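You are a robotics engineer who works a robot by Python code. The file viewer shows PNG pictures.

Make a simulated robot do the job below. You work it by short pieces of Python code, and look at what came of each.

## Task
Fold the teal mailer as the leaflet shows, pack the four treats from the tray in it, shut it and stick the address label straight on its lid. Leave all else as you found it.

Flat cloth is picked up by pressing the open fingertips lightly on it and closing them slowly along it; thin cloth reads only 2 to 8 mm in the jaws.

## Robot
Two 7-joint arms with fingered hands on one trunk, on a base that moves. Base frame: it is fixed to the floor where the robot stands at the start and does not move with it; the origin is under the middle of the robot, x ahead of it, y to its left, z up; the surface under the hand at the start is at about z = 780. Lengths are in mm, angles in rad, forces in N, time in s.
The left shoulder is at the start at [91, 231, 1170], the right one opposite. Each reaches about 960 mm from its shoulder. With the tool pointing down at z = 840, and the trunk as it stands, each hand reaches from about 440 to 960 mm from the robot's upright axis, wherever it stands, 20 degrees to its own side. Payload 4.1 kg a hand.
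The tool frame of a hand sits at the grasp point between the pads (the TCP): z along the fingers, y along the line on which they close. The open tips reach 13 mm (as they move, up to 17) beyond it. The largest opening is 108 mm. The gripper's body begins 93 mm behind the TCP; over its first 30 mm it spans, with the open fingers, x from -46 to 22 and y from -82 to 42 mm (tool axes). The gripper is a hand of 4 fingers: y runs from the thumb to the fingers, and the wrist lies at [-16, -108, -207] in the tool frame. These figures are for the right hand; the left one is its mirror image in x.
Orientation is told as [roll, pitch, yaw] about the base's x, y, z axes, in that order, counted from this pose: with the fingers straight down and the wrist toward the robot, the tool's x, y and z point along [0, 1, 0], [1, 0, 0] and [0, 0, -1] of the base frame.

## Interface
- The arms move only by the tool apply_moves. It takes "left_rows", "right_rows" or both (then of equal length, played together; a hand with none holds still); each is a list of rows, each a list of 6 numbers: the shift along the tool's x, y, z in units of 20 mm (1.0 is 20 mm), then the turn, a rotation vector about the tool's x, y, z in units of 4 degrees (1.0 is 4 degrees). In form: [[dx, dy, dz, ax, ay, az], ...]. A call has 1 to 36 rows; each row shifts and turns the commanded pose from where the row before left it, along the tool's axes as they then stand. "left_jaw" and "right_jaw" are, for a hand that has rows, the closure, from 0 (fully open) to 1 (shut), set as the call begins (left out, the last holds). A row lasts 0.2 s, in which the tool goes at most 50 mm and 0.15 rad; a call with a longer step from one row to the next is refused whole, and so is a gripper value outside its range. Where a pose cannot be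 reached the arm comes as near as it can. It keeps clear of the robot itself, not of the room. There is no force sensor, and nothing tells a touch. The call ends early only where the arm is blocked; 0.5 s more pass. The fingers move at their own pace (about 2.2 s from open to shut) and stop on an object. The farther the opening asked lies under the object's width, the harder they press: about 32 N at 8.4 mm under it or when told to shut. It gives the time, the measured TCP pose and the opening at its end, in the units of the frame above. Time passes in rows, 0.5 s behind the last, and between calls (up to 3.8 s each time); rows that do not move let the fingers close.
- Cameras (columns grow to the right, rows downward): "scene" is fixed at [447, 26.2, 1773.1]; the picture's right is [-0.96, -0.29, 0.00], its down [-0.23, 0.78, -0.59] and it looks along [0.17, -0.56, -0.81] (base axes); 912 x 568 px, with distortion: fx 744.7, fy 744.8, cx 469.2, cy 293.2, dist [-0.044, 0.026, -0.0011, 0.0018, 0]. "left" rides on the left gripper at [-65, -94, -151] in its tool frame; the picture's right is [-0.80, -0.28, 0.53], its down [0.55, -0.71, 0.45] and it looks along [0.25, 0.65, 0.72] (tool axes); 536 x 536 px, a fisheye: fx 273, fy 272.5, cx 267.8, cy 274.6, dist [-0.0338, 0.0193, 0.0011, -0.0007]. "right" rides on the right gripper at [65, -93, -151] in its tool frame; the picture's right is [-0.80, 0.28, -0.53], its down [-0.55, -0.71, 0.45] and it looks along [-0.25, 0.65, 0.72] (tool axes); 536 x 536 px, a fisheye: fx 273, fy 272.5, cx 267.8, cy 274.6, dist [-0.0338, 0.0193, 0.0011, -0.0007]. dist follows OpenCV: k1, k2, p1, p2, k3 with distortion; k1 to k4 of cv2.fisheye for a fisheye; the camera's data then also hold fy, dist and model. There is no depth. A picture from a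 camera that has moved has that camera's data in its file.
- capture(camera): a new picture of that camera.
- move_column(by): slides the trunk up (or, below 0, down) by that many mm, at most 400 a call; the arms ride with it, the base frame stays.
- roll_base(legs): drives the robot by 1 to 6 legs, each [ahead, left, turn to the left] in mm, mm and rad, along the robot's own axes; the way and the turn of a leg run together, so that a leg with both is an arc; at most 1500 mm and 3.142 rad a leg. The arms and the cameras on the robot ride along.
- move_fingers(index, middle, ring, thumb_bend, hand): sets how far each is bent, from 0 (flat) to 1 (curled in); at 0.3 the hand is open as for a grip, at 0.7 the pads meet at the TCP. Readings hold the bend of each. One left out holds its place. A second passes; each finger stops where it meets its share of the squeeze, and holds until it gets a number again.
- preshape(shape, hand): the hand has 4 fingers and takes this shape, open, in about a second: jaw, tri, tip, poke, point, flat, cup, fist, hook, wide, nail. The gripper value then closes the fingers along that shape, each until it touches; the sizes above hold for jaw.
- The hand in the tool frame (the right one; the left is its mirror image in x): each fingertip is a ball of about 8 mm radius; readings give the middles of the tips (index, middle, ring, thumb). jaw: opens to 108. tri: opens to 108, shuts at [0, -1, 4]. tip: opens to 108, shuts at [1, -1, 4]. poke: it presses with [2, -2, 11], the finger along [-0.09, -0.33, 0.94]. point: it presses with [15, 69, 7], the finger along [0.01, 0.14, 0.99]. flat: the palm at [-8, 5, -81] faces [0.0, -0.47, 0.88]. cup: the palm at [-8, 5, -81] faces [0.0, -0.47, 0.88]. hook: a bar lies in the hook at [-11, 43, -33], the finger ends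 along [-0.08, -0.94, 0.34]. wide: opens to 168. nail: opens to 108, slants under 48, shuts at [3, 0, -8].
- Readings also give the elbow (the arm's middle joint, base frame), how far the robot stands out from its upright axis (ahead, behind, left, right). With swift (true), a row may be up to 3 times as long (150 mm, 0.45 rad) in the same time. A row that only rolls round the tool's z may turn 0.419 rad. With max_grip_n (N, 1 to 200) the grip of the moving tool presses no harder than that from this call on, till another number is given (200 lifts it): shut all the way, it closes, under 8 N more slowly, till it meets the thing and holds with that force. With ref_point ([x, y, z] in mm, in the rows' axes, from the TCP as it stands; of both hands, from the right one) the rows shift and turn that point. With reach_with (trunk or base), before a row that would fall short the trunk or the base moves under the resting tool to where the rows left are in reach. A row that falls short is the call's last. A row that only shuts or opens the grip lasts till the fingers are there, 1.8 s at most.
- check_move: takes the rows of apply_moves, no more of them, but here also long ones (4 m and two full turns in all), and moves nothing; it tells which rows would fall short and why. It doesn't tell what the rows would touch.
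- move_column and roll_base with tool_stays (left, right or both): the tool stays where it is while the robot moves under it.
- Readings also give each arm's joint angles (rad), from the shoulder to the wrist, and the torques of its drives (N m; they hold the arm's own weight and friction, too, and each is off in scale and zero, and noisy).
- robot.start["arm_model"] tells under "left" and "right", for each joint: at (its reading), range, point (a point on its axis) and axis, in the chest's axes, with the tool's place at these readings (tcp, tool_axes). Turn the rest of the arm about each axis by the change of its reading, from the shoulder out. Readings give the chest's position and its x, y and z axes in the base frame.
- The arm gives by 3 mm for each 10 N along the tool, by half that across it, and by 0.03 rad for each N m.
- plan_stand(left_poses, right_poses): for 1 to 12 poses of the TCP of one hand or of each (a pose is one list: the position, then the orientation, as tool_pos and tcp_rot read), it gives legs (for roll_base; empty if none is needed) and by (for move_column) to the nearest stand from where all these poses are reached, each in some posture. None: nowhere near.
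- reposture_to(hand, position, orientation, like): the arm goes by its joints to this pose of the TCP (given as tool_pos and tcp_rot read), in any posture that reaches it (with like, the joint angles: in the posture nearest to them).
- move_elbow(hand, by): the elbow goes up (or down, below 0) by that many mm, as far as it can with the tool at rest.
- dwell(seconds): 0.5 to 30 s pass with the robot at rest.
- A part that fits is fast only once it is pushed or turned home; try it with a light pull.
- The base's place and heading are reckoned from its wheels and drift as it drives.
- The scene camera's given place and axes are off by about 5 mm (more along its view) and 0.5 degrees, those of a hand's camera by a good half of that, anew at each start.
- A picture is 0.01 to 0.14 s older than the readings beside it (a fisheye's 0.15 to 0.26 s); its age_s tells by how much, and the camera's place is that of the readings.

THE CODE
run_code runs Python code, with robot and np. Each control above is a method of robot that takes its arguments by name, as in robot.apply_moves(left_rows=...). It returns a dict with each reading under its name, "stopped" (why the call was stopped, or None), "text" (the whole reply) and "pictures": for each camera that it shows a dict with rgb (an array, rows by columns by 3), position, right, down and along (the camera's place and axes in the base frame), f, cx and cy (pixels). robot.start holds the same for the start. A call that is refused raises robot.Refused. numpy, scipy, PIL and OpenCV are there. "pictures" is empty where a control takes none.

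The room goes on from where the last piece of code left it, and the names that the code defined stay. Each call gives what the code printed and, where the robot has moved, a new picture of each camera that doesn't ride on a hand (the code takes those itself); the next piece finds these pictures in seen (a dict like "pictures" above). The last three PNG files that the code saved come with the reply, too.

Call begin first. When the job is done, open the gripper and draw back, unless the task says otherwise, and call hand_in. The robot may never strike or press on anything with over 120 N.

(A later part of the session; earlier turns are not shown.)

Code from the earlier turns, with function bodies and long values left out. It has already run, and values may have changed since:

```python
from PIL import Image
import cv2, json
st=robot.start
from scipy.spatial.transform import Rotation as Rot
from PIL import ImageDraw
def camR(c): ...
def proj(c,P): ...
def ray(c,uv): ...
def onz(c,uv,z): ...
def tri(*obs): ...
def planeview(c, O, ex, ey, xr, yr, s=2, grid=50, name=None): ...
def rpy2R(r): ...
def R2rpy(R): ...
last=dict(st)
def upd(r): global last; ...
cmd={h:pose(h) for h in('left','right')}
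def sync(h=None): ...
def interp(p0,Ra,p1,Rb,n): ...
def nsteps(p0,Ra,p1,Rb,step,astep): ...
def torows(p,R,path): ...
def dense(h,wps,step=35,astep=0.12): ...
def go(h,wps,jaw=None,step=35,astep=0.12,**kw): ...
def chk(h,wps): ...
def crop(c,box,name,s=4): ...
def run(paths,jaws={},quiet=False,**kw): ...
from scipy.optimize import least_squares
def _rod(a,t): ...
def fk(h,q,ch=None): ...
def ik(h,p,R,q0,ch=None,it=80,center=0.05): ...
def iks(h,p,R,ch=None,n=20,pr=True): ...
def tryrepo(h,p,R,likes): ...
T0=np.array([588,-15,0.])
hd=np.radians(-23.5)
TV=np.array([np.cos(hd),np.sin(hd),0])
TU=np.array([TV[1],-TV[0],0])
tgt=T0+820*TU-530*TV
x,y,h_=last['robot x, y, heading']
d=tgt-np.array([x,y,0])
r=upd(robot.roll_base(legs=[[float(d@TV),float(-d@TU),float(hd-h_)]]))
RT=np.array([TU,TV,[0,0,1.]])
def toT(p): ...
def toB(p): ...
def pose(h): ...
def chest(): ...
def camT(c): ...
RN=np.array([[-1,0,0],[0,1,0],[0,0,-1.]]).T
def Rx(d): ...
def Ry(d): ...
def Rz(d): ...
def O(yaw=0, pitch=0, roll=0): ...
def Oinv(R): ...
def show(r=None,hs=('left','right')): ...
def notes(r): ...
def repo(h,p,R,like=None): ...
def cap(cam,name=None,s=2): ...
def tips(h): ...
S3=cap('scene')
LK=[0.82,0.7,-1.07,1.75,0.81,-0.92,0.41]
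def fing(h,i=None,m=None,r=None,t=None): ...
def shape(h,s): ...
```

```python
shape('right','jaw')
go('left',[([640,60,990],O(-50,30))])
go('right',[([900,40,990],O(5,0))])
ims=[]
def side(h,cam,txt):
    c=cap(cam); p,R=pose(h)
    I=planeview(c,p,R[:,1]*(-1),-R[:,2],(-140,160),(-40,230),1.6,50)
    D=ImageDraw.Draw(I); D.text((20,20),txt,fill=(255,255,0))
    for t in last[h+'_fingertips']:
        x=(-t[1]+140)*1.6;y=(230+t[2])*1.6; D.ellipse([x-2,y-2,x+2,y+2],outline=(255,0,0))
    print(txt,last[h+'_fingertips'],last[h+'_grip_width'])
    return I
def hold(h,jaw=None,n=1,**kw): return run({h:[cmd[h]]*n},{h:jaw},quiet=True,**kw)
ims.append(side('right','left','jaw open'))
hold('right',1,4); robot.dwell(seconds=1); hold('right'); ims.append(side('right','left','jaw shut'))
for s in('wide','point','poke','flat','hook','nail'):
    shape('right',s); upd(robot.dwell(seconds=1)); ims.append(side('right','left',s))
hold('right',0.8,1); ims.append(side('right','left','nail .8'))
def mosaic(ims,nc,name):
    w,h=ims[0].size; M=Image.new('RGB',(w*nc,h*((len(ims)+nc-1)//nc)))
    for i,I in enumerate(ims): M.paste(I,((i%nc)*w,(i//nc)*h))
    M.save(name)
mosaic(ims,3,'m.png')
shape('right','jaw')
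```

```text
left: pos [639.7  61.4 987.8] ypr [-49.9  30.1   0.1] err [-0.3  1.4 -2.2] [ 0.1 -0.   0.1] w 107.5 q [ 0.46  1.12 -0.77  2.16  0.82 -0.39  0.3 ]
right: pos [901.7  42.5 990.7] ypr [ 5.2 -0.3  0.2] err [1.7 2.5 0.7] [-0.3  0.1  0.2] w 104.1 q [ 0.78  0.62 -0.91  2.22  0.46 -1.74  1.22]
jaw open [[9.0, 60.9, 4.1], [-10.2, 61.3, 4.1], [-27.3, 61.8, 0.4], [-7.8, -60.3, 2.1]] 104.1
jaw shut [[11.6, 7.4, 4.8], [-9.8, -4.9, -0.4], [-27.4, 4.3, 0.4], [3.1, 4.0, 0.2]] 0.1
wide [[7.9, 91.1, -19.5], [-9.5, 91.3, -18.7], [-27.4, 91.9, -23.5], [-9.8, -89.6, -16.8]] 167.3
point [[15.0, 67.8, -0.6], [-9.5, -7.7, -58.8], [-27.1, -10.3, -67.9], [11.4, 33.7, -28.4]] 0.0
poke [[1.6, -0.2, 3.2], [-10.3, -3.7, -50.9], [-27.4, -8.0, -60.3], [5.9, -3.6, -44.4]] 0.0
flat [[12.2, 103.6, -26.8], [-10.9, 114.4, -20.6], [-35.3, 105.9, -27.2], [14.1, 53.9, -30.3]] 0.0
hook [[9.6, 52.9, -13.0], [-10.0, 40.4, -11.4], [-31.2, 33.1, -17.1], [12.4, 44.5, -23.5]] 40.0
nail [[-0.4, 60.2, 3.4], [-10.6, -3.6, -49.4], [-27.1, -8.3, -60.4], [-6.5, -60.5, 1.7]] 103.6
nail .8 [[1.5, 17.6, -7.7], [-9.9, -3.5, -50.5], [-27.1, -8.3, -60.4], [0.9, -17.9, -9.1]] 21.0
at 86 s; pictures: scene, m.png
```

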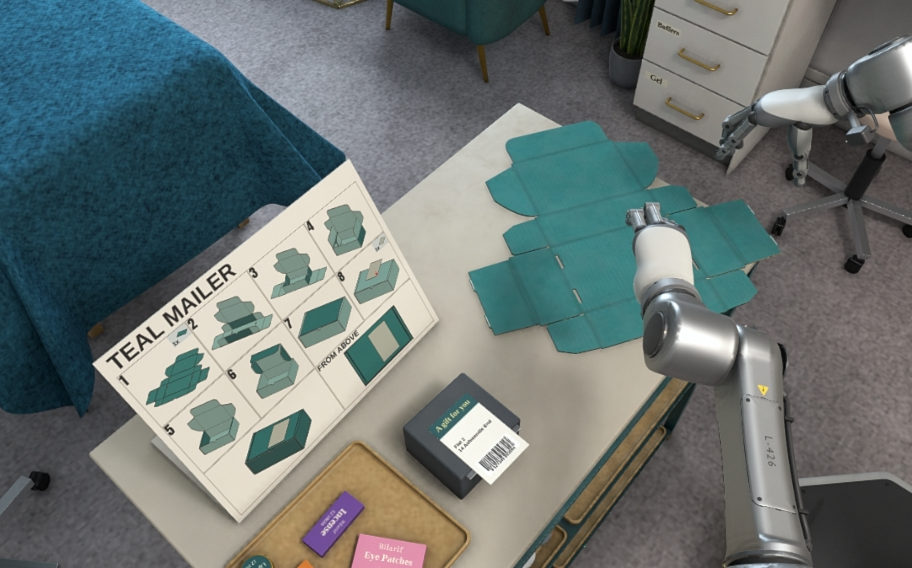

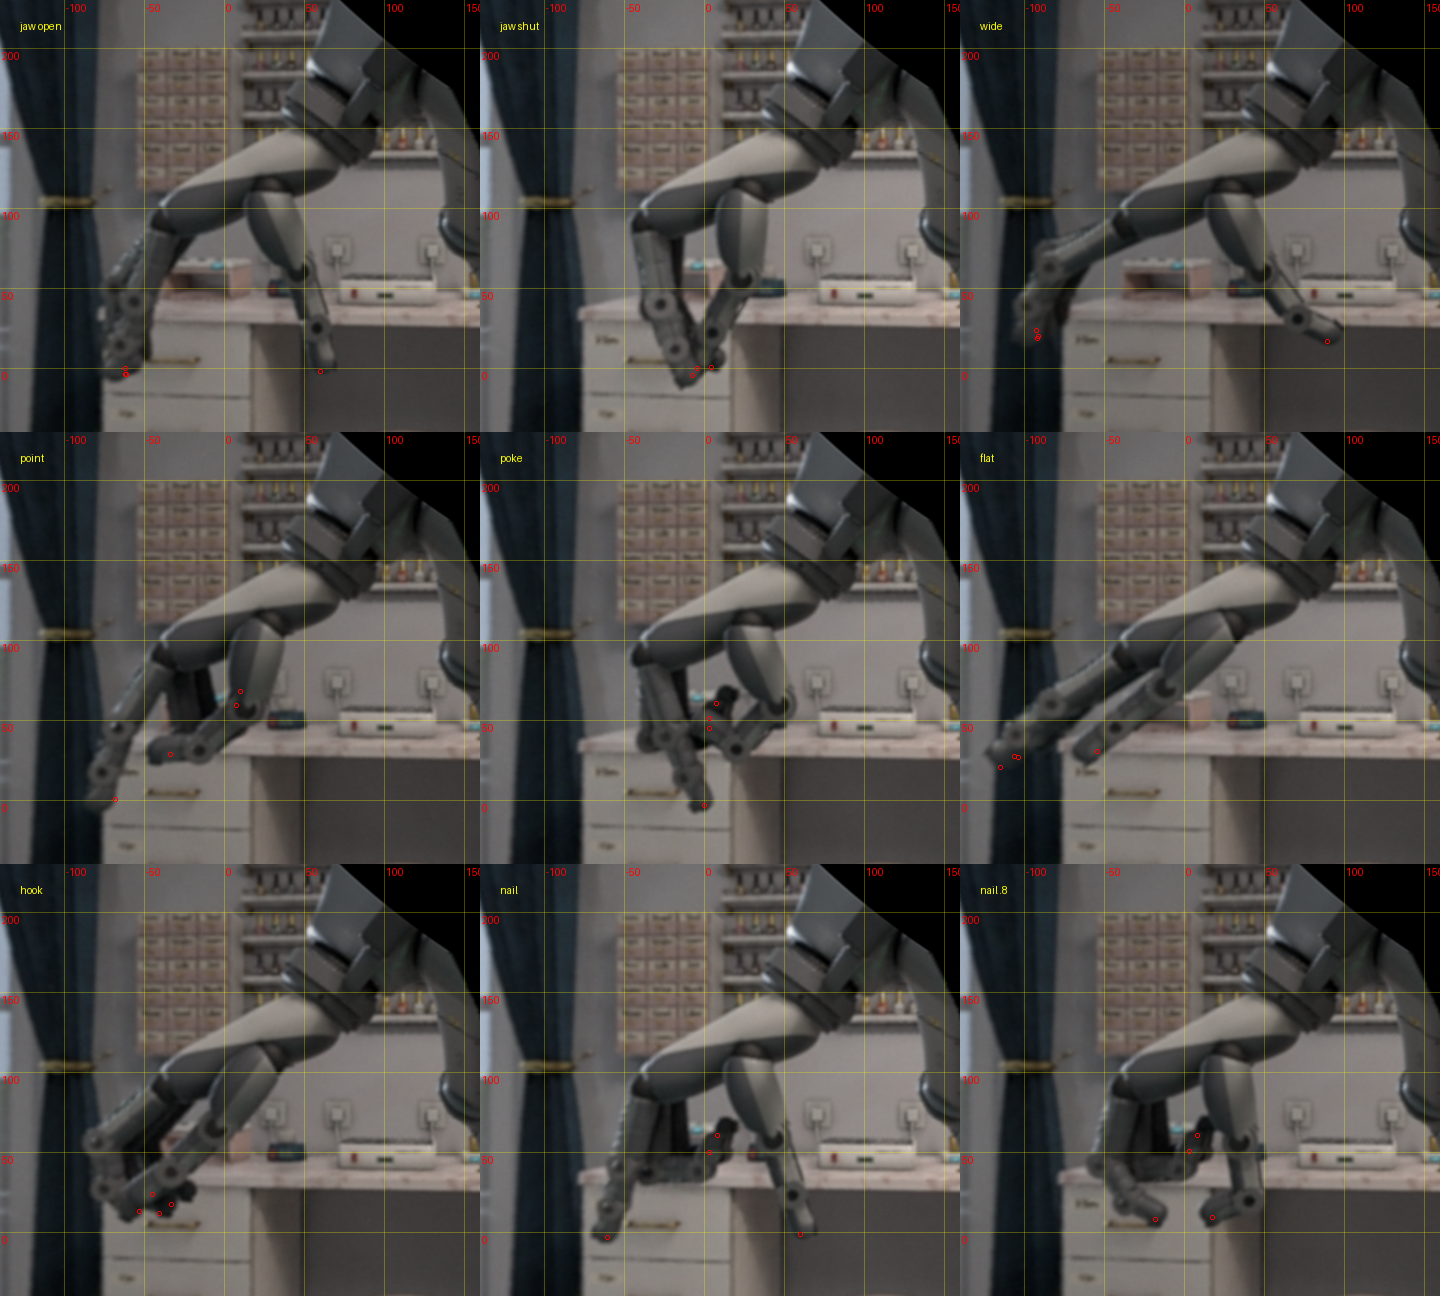

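```python
views=[]
def settle(): upd(robot.dwell(seconds=0.6))
go('left',[([560,40,990],O(-40,20))],quiet=True)
for p,a in [([930,180,900],(10,-5,0)),([960,150,900],(60,0,0)),([980,230,930],(0,10,15)),([900,120,880],(30,20,-15)),([920,220,960],(80,-10,0))]:
    go('right',[(p,O(*a))]); settle(); views.append(('right',cap('right')))
go('right',[([1100,80,980],O(30,20))],quiet=True)
for p,a in [([640,150,900],(-20,0,0)),([700,200,900],(-65,0,0)),([620,200,930],(-10,10,-15)),([700,100,880],(-40,20,15)),([740,230,960],(-85,-10,0))]:
    go('left',[(p,O(*a))]); settle(); views.append(('left',cap('left')))
ims=[planeview(c,[0,0,782],[1,0,0],[0,1,0],(520,1080),(-60,520),0.6,100) for h,c in views]
mosaic(ims,4,'m.png')
```

```text
right: pos [931.  178.4 901.6] ypr [10.1 -5.3  0.1] err [ 1.  -1.6  1.6] [-0.3  0.1  0.1] w 104.6 q [ 0.86  0.57 -0.92  1.62  0.6  -1.3   0.88]
right: pos [959.9 150.8 897.8] ypr [60.2  0.3 -0.2] err [-0.1  0.8 -2.2] [0.3 0.2 0.2] w 104.6 q [ 0.88  0.79 -0.95  1.66  1.26 -0.94 -0.17]
right: pos [980.2 229.9 927.2] ypr [-0.1  9.9 15.1] err [ 0.2 -0.1 -2.8] [-0.1  0.1 -0.1] w 104.6 q [ 0.68  0.6  -0.69  1.61  0.44 -1.01  0.96]
right: pos [900.  118.1 879.2] ypr [ 30.   20.1 -15.2] err [-0.  -1.9 -0.8] [ 0.2 -0.1 -0. ] w 104.6 q [ 0.53  0.57 -0.98  1.86 -0.11 -1.01  0.8 ]
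right: pos [920.9 220.9 959.3] ypr [80.  -9.9  0.3] err [ 0.9  0.9 -0.7] [-0.3  0.2 -0.1] w 104.6 q [ 1.3   0.59 -1.16  1.12  1.7  -1.16 -0.7 ]
left: pos [642.1 149.4 899.3] ypr [-20.2  -0.1  -0.1] err [ 2.1 -0.6 -0.7] [-0.1 -0.1 -0.2] w 107.5 q [ 0.73  0.77 -0.88  1.81  0.64 -1.13  0.72]
left: pos [700.7 199.8 898.2] ypr [-65.   -0.1  -0.1] err [ 0.7 -0.2 -1.8] [-0.1  0.  -0. ] w 107.5 q [ 1.    0.66 -0.96  1.39  1.41 -0.97 -0.4 ]
left: pos [620.6 199.8 930.3] ypr [ -9.8  10.  -15.2] err [ 0.6 -0.2  0.3] [-0.  -0.2  0.1] w 107.5 q [ 0.66  0.77 -0.72  1.71  0.66 -0.89  0.8 ]
left: pos [702.4 100.1 881.7] ypr [-40.1  20.1  15.3] err [2.4 0.1 1.7] [0.2 0.2 0. ] w 107.5 q [ 0.46  0.7  -0.93  1.95  0.04 -0.82  0.62]
left: pos [739.8 230.4 959. ] ypr [-85.1 -10.1  -0.1] err [-0.2  0.4 -1. ] [-0.1  0.1 -0.1] w 107.5 q [ 1.35  0.49 -1.19  0.97  1.77 -1.19 -0.84]
at 117 s; pictures: scene, m.png
```

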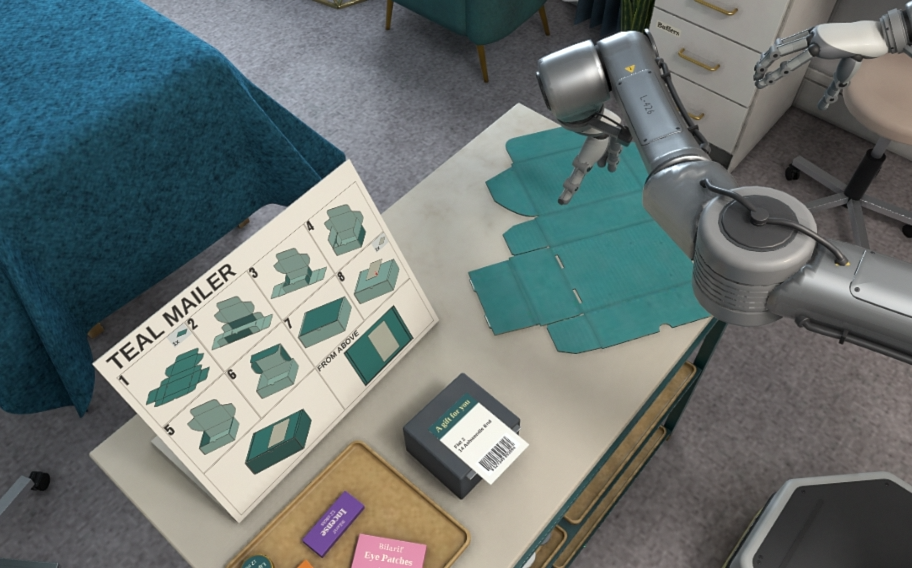

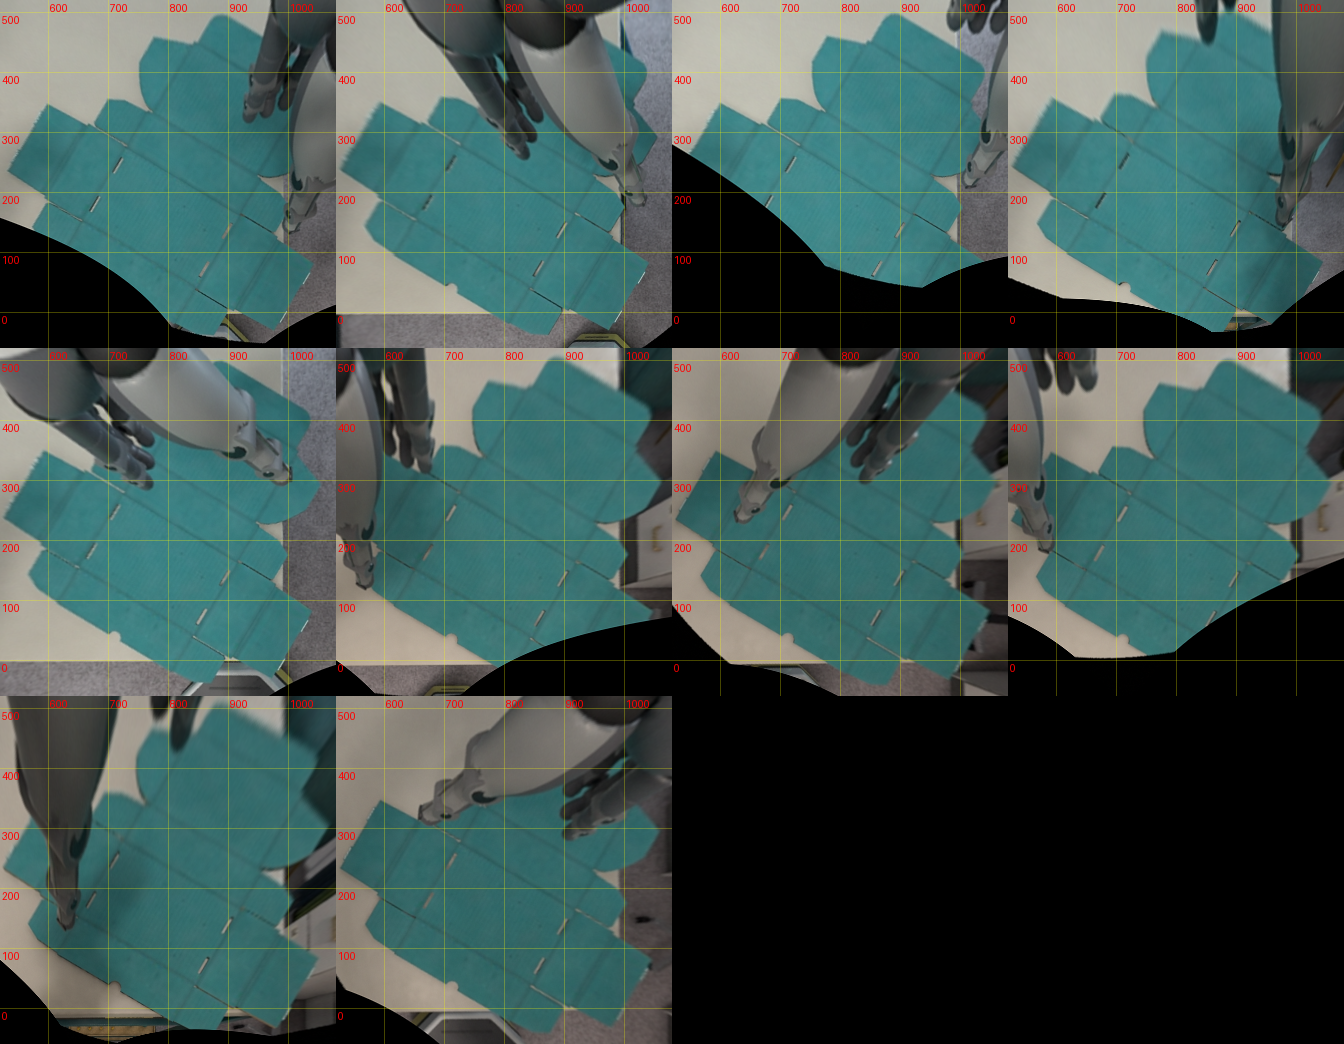

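```python
feat=np.array([(602,347),(534,236),(574,141),(703,355),(783,459),(778,334),(718,37),(688,179),(719,245),(904,132),(864,67),(966,228),(1051,75),(981,-34),(879,-42),(1066,290),(1011,171),(895,496),(850,451),(1051,395),(668,314),(596,187)],float)
def teal(rgb):
    f=rgb.astype(np.float32); return np.clip((f[...,1]-f[...,0])/(f[...,1]+f[...,0]+1),0,0.4)
def patch(c,x,y,r,z=782,s=2):
    return np.array(planeview(c,[x,y,z],[1,0,0],[0,1,0],(-r,r),(-r,r),s,0))
obs=[]
for vi,(h,c) in enumerate(views):
    for fi,(x,y) in enumerate(feat):
        ref=teal(patch(S3,x,y,20)); pc=patch(c,x-8,y+5,38)
        if (pc.sum(2)==0).any(): continue
        res=cv2.matchTemplate(teal(pc),ref,cv2.TM_CCOEFF_NORMED); _,mx,_,(ix,iy)=cv2.minMaxLoc(res)
        if mx<(0.93 if fi not in(7,8,9,10) else 0.75): continue
        P=np.array([x-8-38+ix/2+20,y+5+38-iy/2-20,782.]); obs.append((vi,fi,proj(c,P),mx))
print(len(obs))
def corr(c,x,world=False):
    d=dict(c); M=camR(c)
    d['position']=c['position']+(x[:3] if world else M.T@x[:3])
    M2=Rot.from_rotvec(x[3:6]).as_matrix()@M
    d['right'],d['down'],d['along']=M2; return d
nF=len(feat)
sobs=proj(S3,np.c_[feat,np.full(nF,782.)])
def resid(x):
    cl,cr,cs,z=x[:6],x[6:12],x[12:18],x[18]; F=np.c_[x[19:].reshape(-1,2),np.full(nF,z)]
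    cs_=[corr(c,cl if h=='left' else cr) for h,c in views]
    r=[(proj(cs_[vi],F[fi])-uv)/0.7 for vi,fi,uv,mx in obs]
    r.append(((proj(corr(S3,cs,True),F)-sobs)/0.5).ravel())
    r+= [cl[:3]/3,cl[3:]/0.005,cr[:3]/3,cr[3:]/0.005,cs[:3]/15,cs[3:]/0.012]
    return np.concatenate(r)
x0=np.r_[np.zeros(18),782,feat.ravel()]
sol=least_squares(resid,x0,loss='soft_l1',x_scale='jac'); X=sol.x
print(X[:6],X[6:12],X[12:18],X[18]); rr=resid(X)[:2*len(obs)]*0.7; print('rms px',np.sqrt((rr**2).mean()),np.median(abs(rr)))
print((X[19:].reshape(-1,2)-feat).round(1))
```

```text
143
[ 1.90256883 -0.99987122  1.60988882 -0.00036131 -0.00283072 -0.00812219] [-1.76167326 -2.27200636 -3.70233424  0.00447146  0.00228372  0.000261  ] [ 3.87047513 -3.2987719  -8.08745919 -0.00079108  0.00531957  0.00368674] 782.5690557957587
rms px 1.075414345006613 0.2866620182003885
[[-5.  -1.6]
 [-3.6 -1.4]
 [-3.6  0.1]
 [-5.3 -1.1]
 [-6.7 -1.6]
 [-5.8 -0.5]
 [-3.9  1.2]
 [-4.5  0.1]
 [-5.2 -0.1]
 [-5.9  2. ]
 [-5.1  2.5]
 [-7.   1.6]
 [-7.9  2.5]
 [-6.8  3.5]
 [-6.4  2.8]
 [-8.3  2. ]
 [-7.7  1.8]
 [-8.  -1.3]
 [-7.5 -1.4]
 [-9.1  1.2]
 [-4.8 -1.5]
 [-3.8 -0.6]]
at 117 s; pictures: none, as the robot has not moved
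```

```python
CAL={'left':X[:6].copy(),'right':X[6:12].copy(),'scene':X[12:18].copy()}
def fixc(cam,c): return corr(c,CAL[cam],cam=='scene')
def cap(cam,name=None,s=2):
    c=fixc(cam,camT(robot.capture(camera=cam)['pictures'][cam])); c['last']=dict(last)
    if name:
        I=Image.fromarray(c['rgb']); I.resize((int(I.size[0]*s),int(I.size[1]*s)),Image.LANCZOS).save(name)
    return c
S3c=fixc('scene',S3)
a=np.radians(-31.0); ex=np.array([np.cos(a),np.sin(a),0]); ey=np.array([-ex[1],ex[0],0])
planeview(S3c,[788.6,156.9,782.6],ex,ey,(-280,280),(-160,365),2.5,50,'top.png')
planeview(fixc('right',views[0][1]),[788.6,156.9,782.6],ex,ey,(80,280),(-110,90),6,10,'a.png')
planeview(fixc('left',views[6][1]),[788.6,156.9,782.6],ex,ey,(-280,-80),(-160,40),6,10,'b.png')
```

```text
at 117 s; pictures: top.png, a.png, b.png
```

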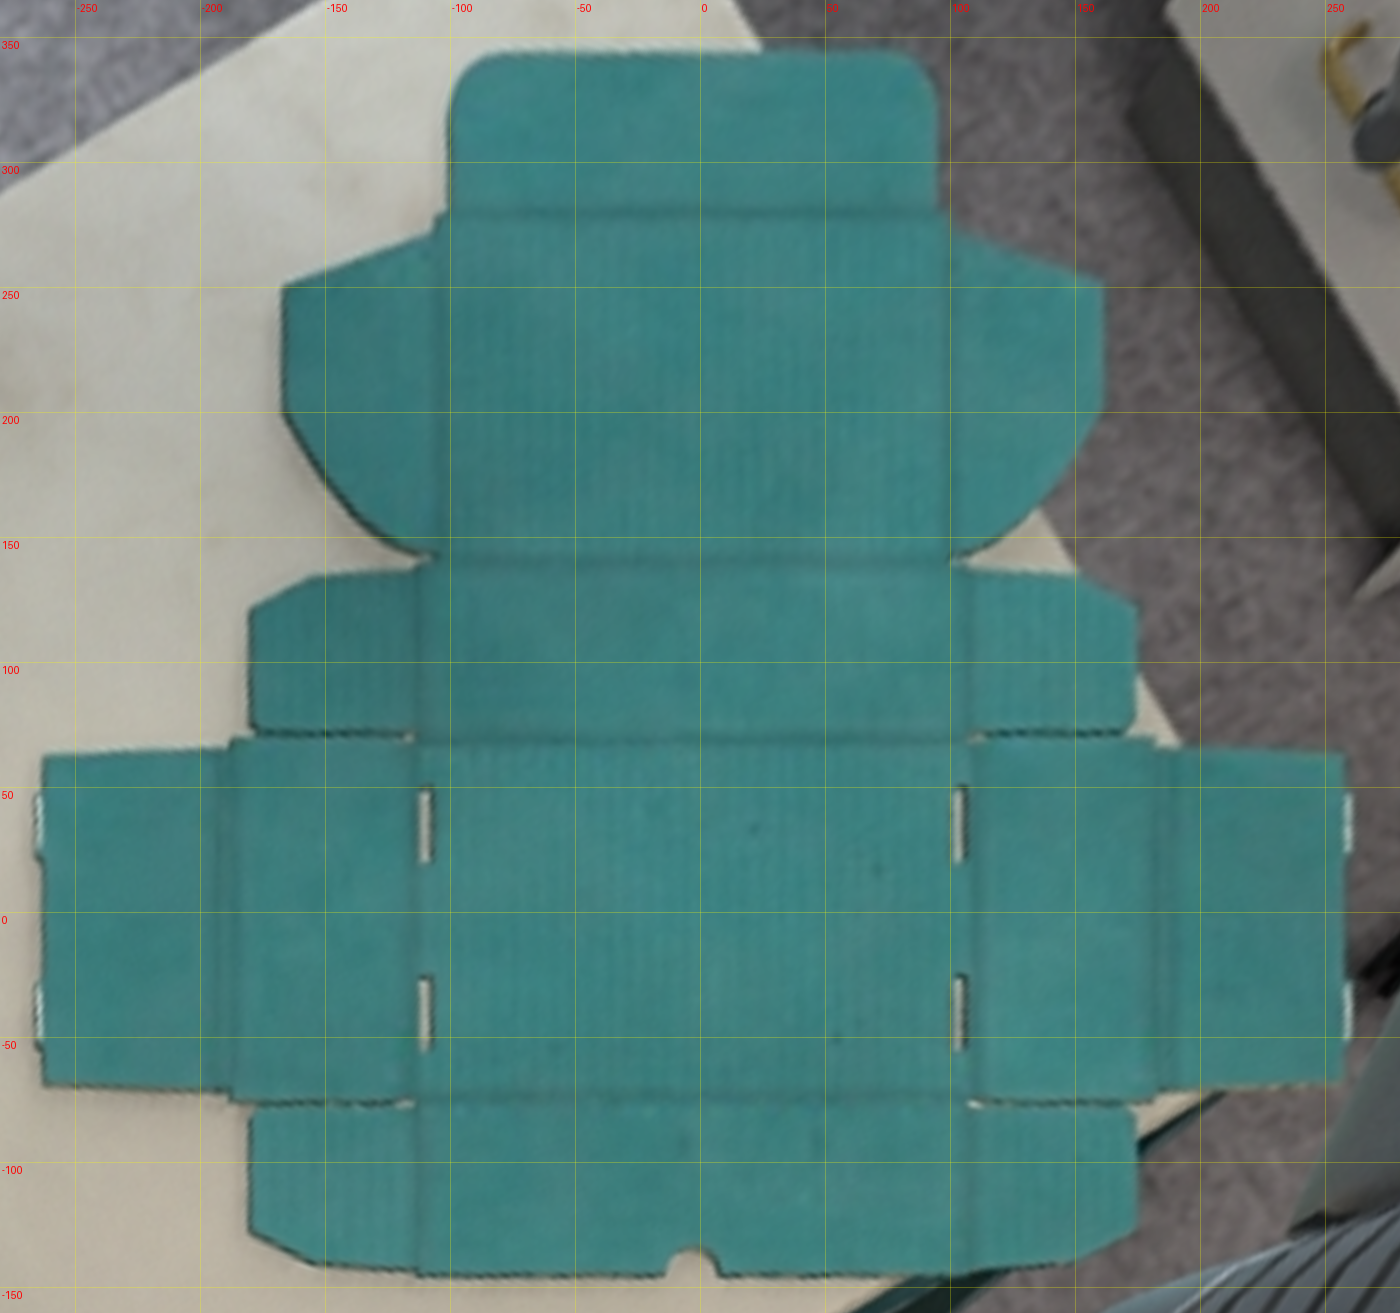

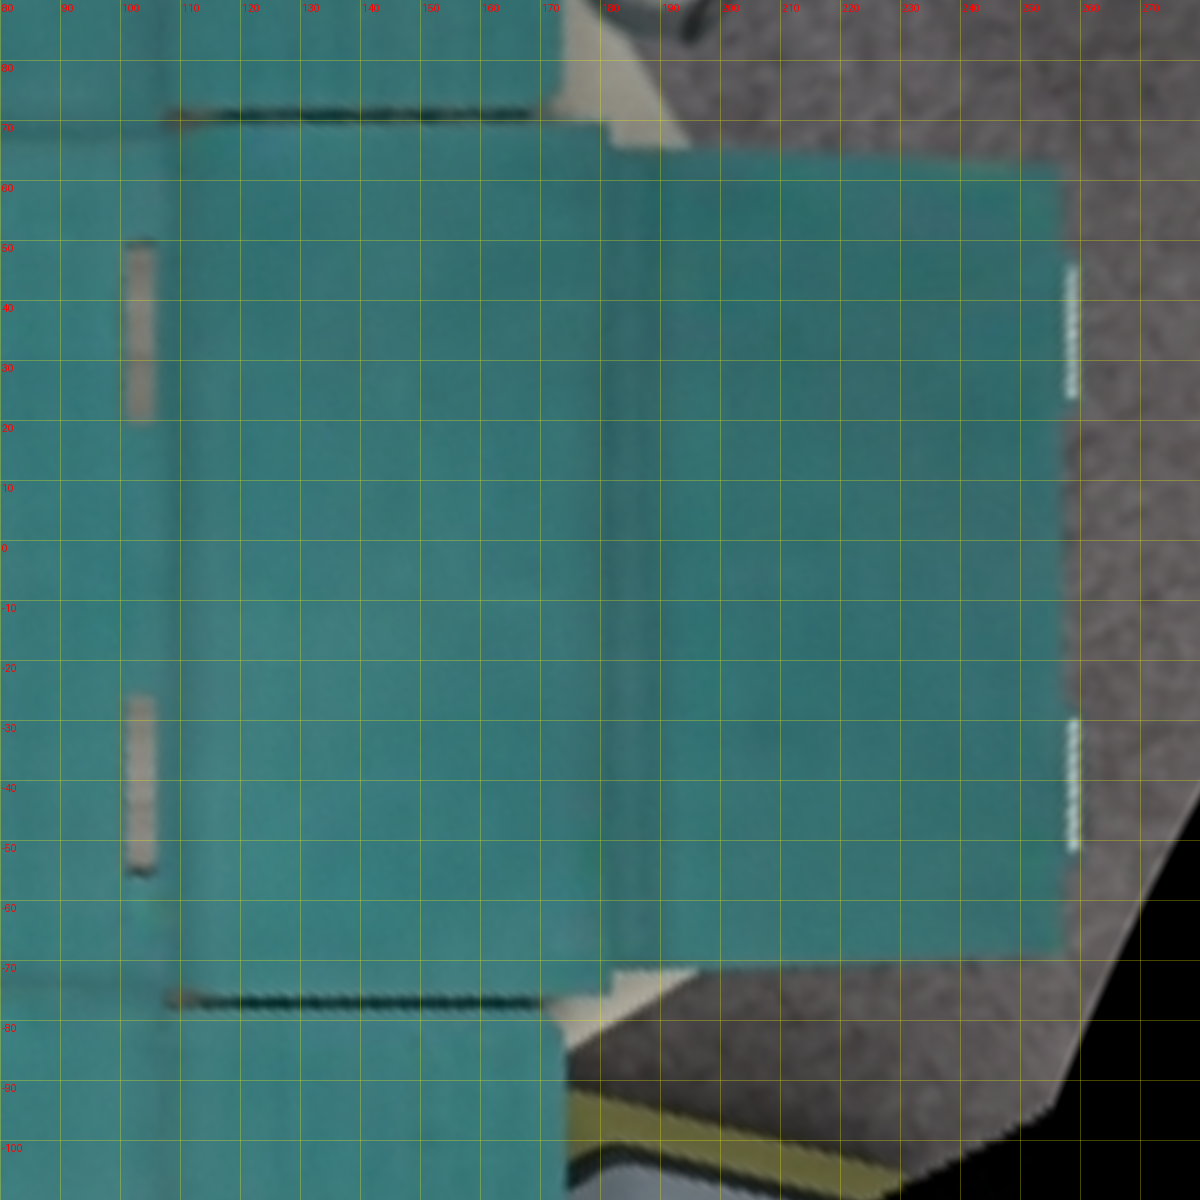

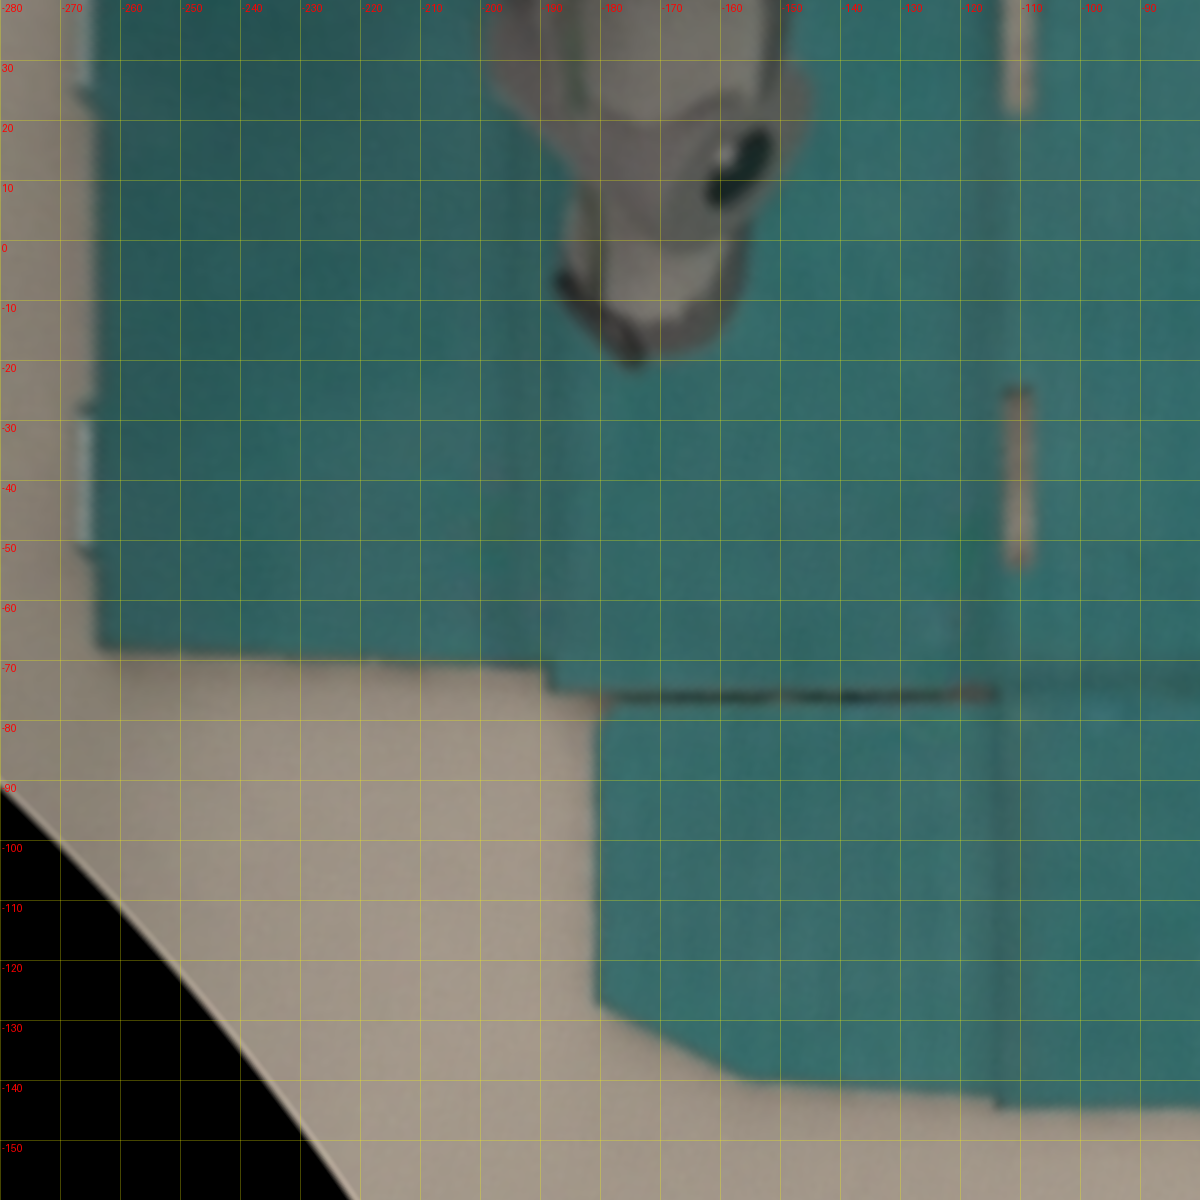

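```python
def Hm(R=np.eye(3),t=(0,0,0)):
    M=np.eye(4);M[:3,:3]=R;M[:3,3]=t;return M
def hinge(pt,axis,deg):
    R=Rot.from_rotvec(np.array(axis,float)*np.radians(deg)).as_matrix(); pt=np.array([pt[0],pt[1],0.]); return Hm(R,pt-R@pt)
def mir(p,sx=1,sy=1): return [(x*sx,y*sy) for x,y in p]
EAR=[(110.7,74.5),(173,74.5),(177.5,79),(177.5,124.5),(152,137),(110.7,140)]
POLY={'base':[(-113.5,-71),(113.5,-71),(113.5,71),(-113.5,71)],
 'F':[(-110.7,-71),(110.7,-71),(110.7,-142.3),(11,-142.3),(8,-134),(0,-131),(-8,-134),(-11,-142.3),(-110.7,-142.3)],
 'B':[(-110.7,71),(110.7,71),(110.7,142.7),(-110.7,142.7)],
 'LID':[(-102.5,142.7),(102.5,142.7),(102.5,282.3),(-102.5,282.3)],
 'TK':[(-97.5,282.3),(97.5,282.3),(97.5,327),(92,341),(78,347),(-78,347),(-92,341),(-97.5,327)]}
for n,s in(('L',-1),('R',1)):
    POLY['F'+n]=mir(EAR,s,-1);POLY['B'+n]=mir(EAR,s,1)
    POLY['S'+n]=mir([(113.5,-72.7),(185,-72.7),(185,72.7),(113.5,72.7)],s)
    POLY['T'+n]=mir([(185,-68.7),(191.5,-68.7),(191.5,68.7),(185,68.7)],s)
    POLY['I'+n]=mir([(191.5,-68.7),(260.3,-65.7),(260.3,-50),(263,-49),(263,-27),(260.3,-26),(260.3,26),(263,27),(263,49),(260.3,50),(260.3,65.7),(191.5,68.7)],s)
    POLY['D'+n]=mir([(102.5,145),(115,148),(135,163),(150,181),(163.5,203),(163.5,253),(102.5,274)],s)
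    POLY['s1'+n]=mir([(104,23),(109.5,23),(109.5,52.5),(104,52.5)],s); POLY['s2'+n]=mir(POLY['s1'+n],1,-1)
BX=dict(x=784.3,y=156.2,z=782.,yaw=-31.,pit=0,rol=0,**{k:0. for k in 'F B LID TK FL FR BL BR SL SR TL TR IL IR DL DR'.split()})
def frames(b):
    W=Hm(Rz(b['yaw'])@Rx(b['pit'])@Ry(b['rol']),(b['x'],b['y'],b['z'])); M={'base':W}
    M['F']=W@hinge((0,-71),(-1,0,0),b['F']); M['B']=W@hinge((0,71),(1,0,0),b['B'])
    M['LID']=M['B']@hinge((0,142.7),(1,0,0),b['LID']); M['TK']=M['LID']@hinge((0,282.3),(1,0,0),b['TK'])
    for n,s in(('L',-1),('R',1)):
        ax=(0,-s,0)
        M['F'+n]=M['F']@hinge((110.7*s,0),ax,b['F'+n]); M['B'+n]=M['B']@hinge((110.7*s,0),ax,b['B'+n])
        M['S'+n]=W@hinge((113.5*s,0),ax,b['S'+n]); M['T'+n]=M['S'+n]@hinge((185*s,0),ax,b['T'+n]); M['I'+n]=M['T'+n]@hinge((191.5*s,0),ax,b['I'+n])
        M['D'+n]=M['LID']@hinge((102.5*s,0),ax,b['D'+n]); M['s1'+n]=W; M['s2'+n]=W
    return M
def pt(b,k,x,y,z=0): return (frames(b)[k]@np.array([x,y,z,1.]))[:3]
def bp(x,y,z=0): return pt(BX,'base',x,y,z)
def overlay(c,b=None,name=None,box=None,s=2.5,keys=None,col=(255,60,0,200),extra=None):
    b=b or BX; M=frames(b); I=Image.fromarray(c['rgb']); box=box or (0,0)+I.size
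    I=I.crop(box); I=I.resize((int(I.size[0]*s),int(I.size[1]*s)),Image.LANCZOS); D=ImageDraw.Draw(I,'RGBA')
    f=lambda P:[tuple(u) for u in (proj(c,P)+0.5-box[:2])*s]
    for k,p in POLY.items():
        if keys is not None and k not in keys: continue
        p=np.array(p+[p[0]],float); pp=np.concatenate([np.linspace(p[i],p[i+1],8) for i in range(len(p)-1)])
        P=(np.c_[pp,np.zeros(len(pp)),np.ones(len(pp))]@M[k].T)[:,:3]
        D.line(f(P),fill=col,width=1)
    if extra is not None:
        for u in f(np.array(extra)): D.ellipse([u[0]-3,u[1]-3,u[0]+3,u[1]+3],outline=(255,255,0,255))
    for x in range((box[0]//20+1)*20,box[2],20): D.line([((x-box[0]+.5)*s,0),((x-box[0]+.5)*s,6)],fill=(255,0,0,255)); D.text(((x-box[0])*s-6,7),str(x),fill=(255,0,0,255))
    for y in range((box[1]//20+1)*20,box[3],20): D.line([(0,(y-box[1]+.5)*s),(6,(y-box[1]+.5)*s)],fill=(255,0,0,255)); D.text((8,(y-box[1])*s-4),str(y),fill=(255,0,0,255))
    if name: I.save(name)
    return I
overlay(S3c,BX,'a.png',(440,90,820,380),3)
go('left',[([784,156,830],O(-85,0,0)),([784,156,803],None,10)])
for z in range(800,787,-2):
    go('left',[([784,156,z],None)],quiet=True); p,R=pose('left'); print(z,p.round(1),Oinv(R).round(1),tips('left')[:,2].round(1),last['left_joint torques'],last['left_bend'])
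    if p[2]-z>2.5: break
```

```text
left: pos [784.2 155.8 804.1] ypr [-85.1  -0.2   0.1] err [ 0.2 -0.2  1.1] [ 0.   0.2 -0.1] w 107.5 q [ 1.07  0.49 -1.23  1.18  1.68 -0.85 -0.83]
800 [783.9 158.6 801.7] [-85.   -0.2   0.1] [797.9 797.3 801.6 800.2] [23.99, 6.68, 9.01, 2.66, -0.67, 0.2, -0.15] [0.3, 0.3, 0.3, 0.3]
798 [784.5 157.2 798.3] [-85.   -0.2   0.1] [794.5 793.9 798.2 796.8] [24.36, 6.74, 8.63, 2.21, -0.55, 0.32, -0.15] [0.3, 0.3, 0.3, 0.3]
796 [784.3 156.4 797.3] [-85.1  -0.2   0.2] [793.5 792.9 797.3 795.8] [23.56, 7.46, 8.63, 2.37, -0.62, 0.22, -0.18] [0.3, 0.3, 0.3, 0.3]
794 [784.2 158.1 795.6] [-85.2   0.1   0.3] [792.1 791.6 796.  793.8] [23.71, 6.05, 7.93, 1.95, -0.62, -0.03, -0.23] [0.3, 0.3, 0.3, 0.3]
792 [784.3 157.9 795.1] [-85.    0.2   0.4] [791.7 791.2 795.6 793.2] [20.67, 5.39, 6.74, 1.36, -0.57, -0.2, -0.21] [0.3, 0.3, 0.3, 0.3]
at 122 s; pictures: scene, a.png
```

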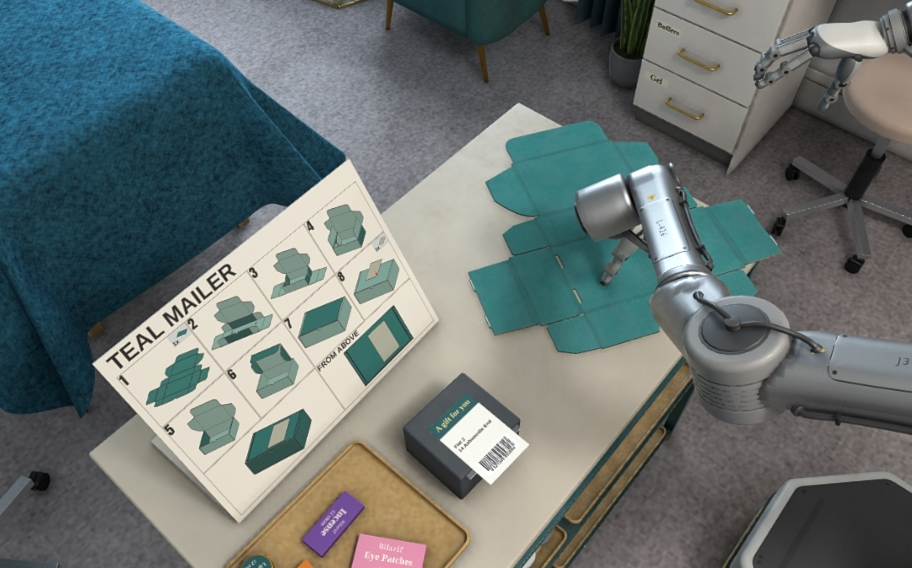

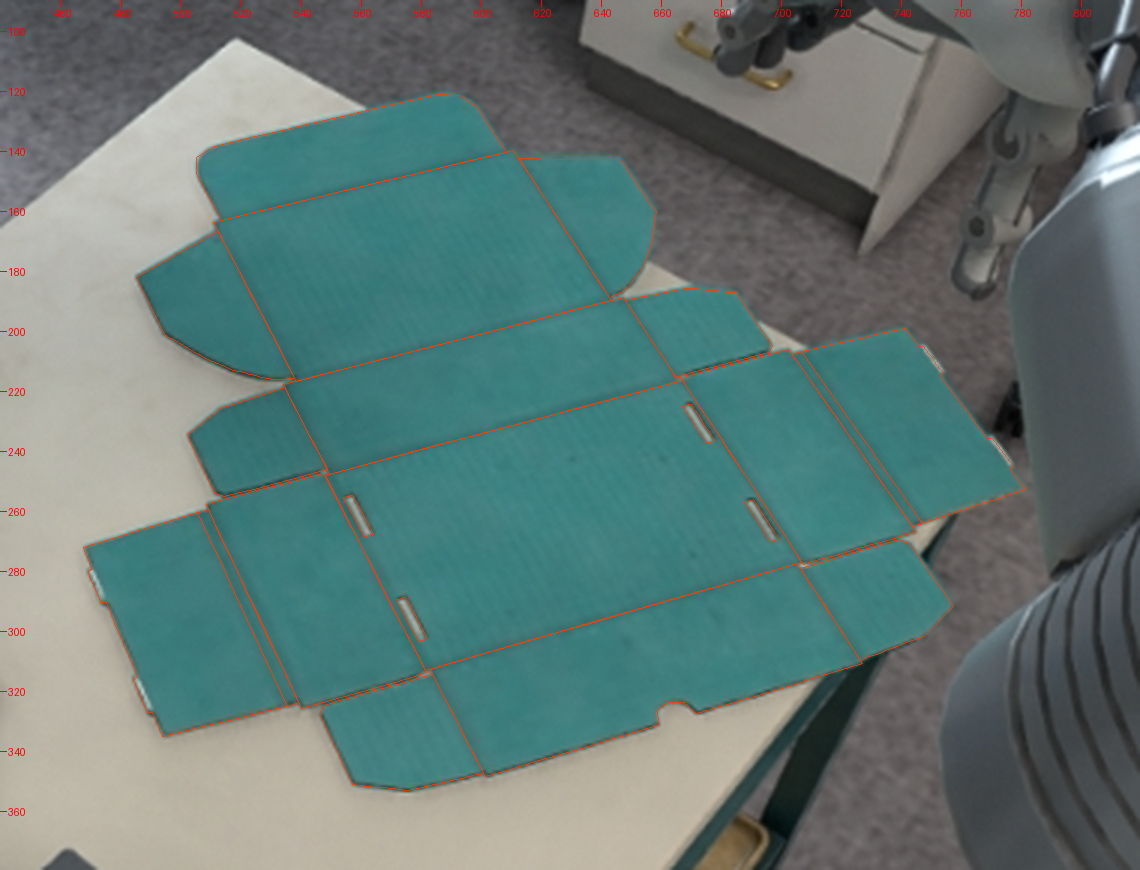

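```python
go('left',[([784,156,790.5],O(-85,1,0))])
print(last['left_joint torques'])
go('left',[([840,135,790.5],O(-69,1,0)),([890,82,790.5],O(-54,1,0))],step=10,astep=0.05)
print(last['left_joint torques'])
go('left',[([890,82,830],None)],step=15)
go('left',[([760,100,900],O(-70,0,0))])
settle()
BX.update(x=890,y=82,yaw=0)
cl=cap('left'); cs=cap('scene')
overlay(cl,BX,'a.png',None,2.2)
planeview(cl,[0,0,782.6],[1,0,0],[0,1,0],(600,1180),(-90,460),2.2,50,'top.png')
```

```text
left: pos [783.9 157.1 794.8] ypr [-85.    1.3   0.4] err [-0.1  1.1  4.3] [ 0.4 -0.2 -0. ] w 107.2 q [ 1.05  0.48 -1.21  1.15  1.7  -0.84 -0.88]
[20.26, 5.12, 6.27, 1.54, -0.6, -0.26, -0.28]
left: pos [891.   83.3 793.7] ypr [-53.8   1.4   0.3] err [1.  1.3 3.2] [ 0.5 -0.1  0.2] w 101.1 q [ 0.89  0.41 -1.31  1.55  0.65 -0.79  0.51]
[17.1, 1.65, 5.46, 3.82, -0.22, 0.03, -0.14]
left: pos [889.8  82.9 831. ] ypr [-54.    1.1   0.2] err [-0.2  0.9  1. ] [ 0.3  0.  -0. ] w 107.3 q [ 0.93  0.45 -1.28  1.64  0.68 -0.86  0.53]
left: pos [759.6 101.7 899.8] ypr [-69.8   0.1   0.2] err [-0.4  1.7 -0.2] [0.2 0.  0.2] w 107.3 q [ 1.09  0.8  -1.29  1.78  1.29 -0.76 -0.04]
at 129 s; pictures: scene, a.png, top.png
```

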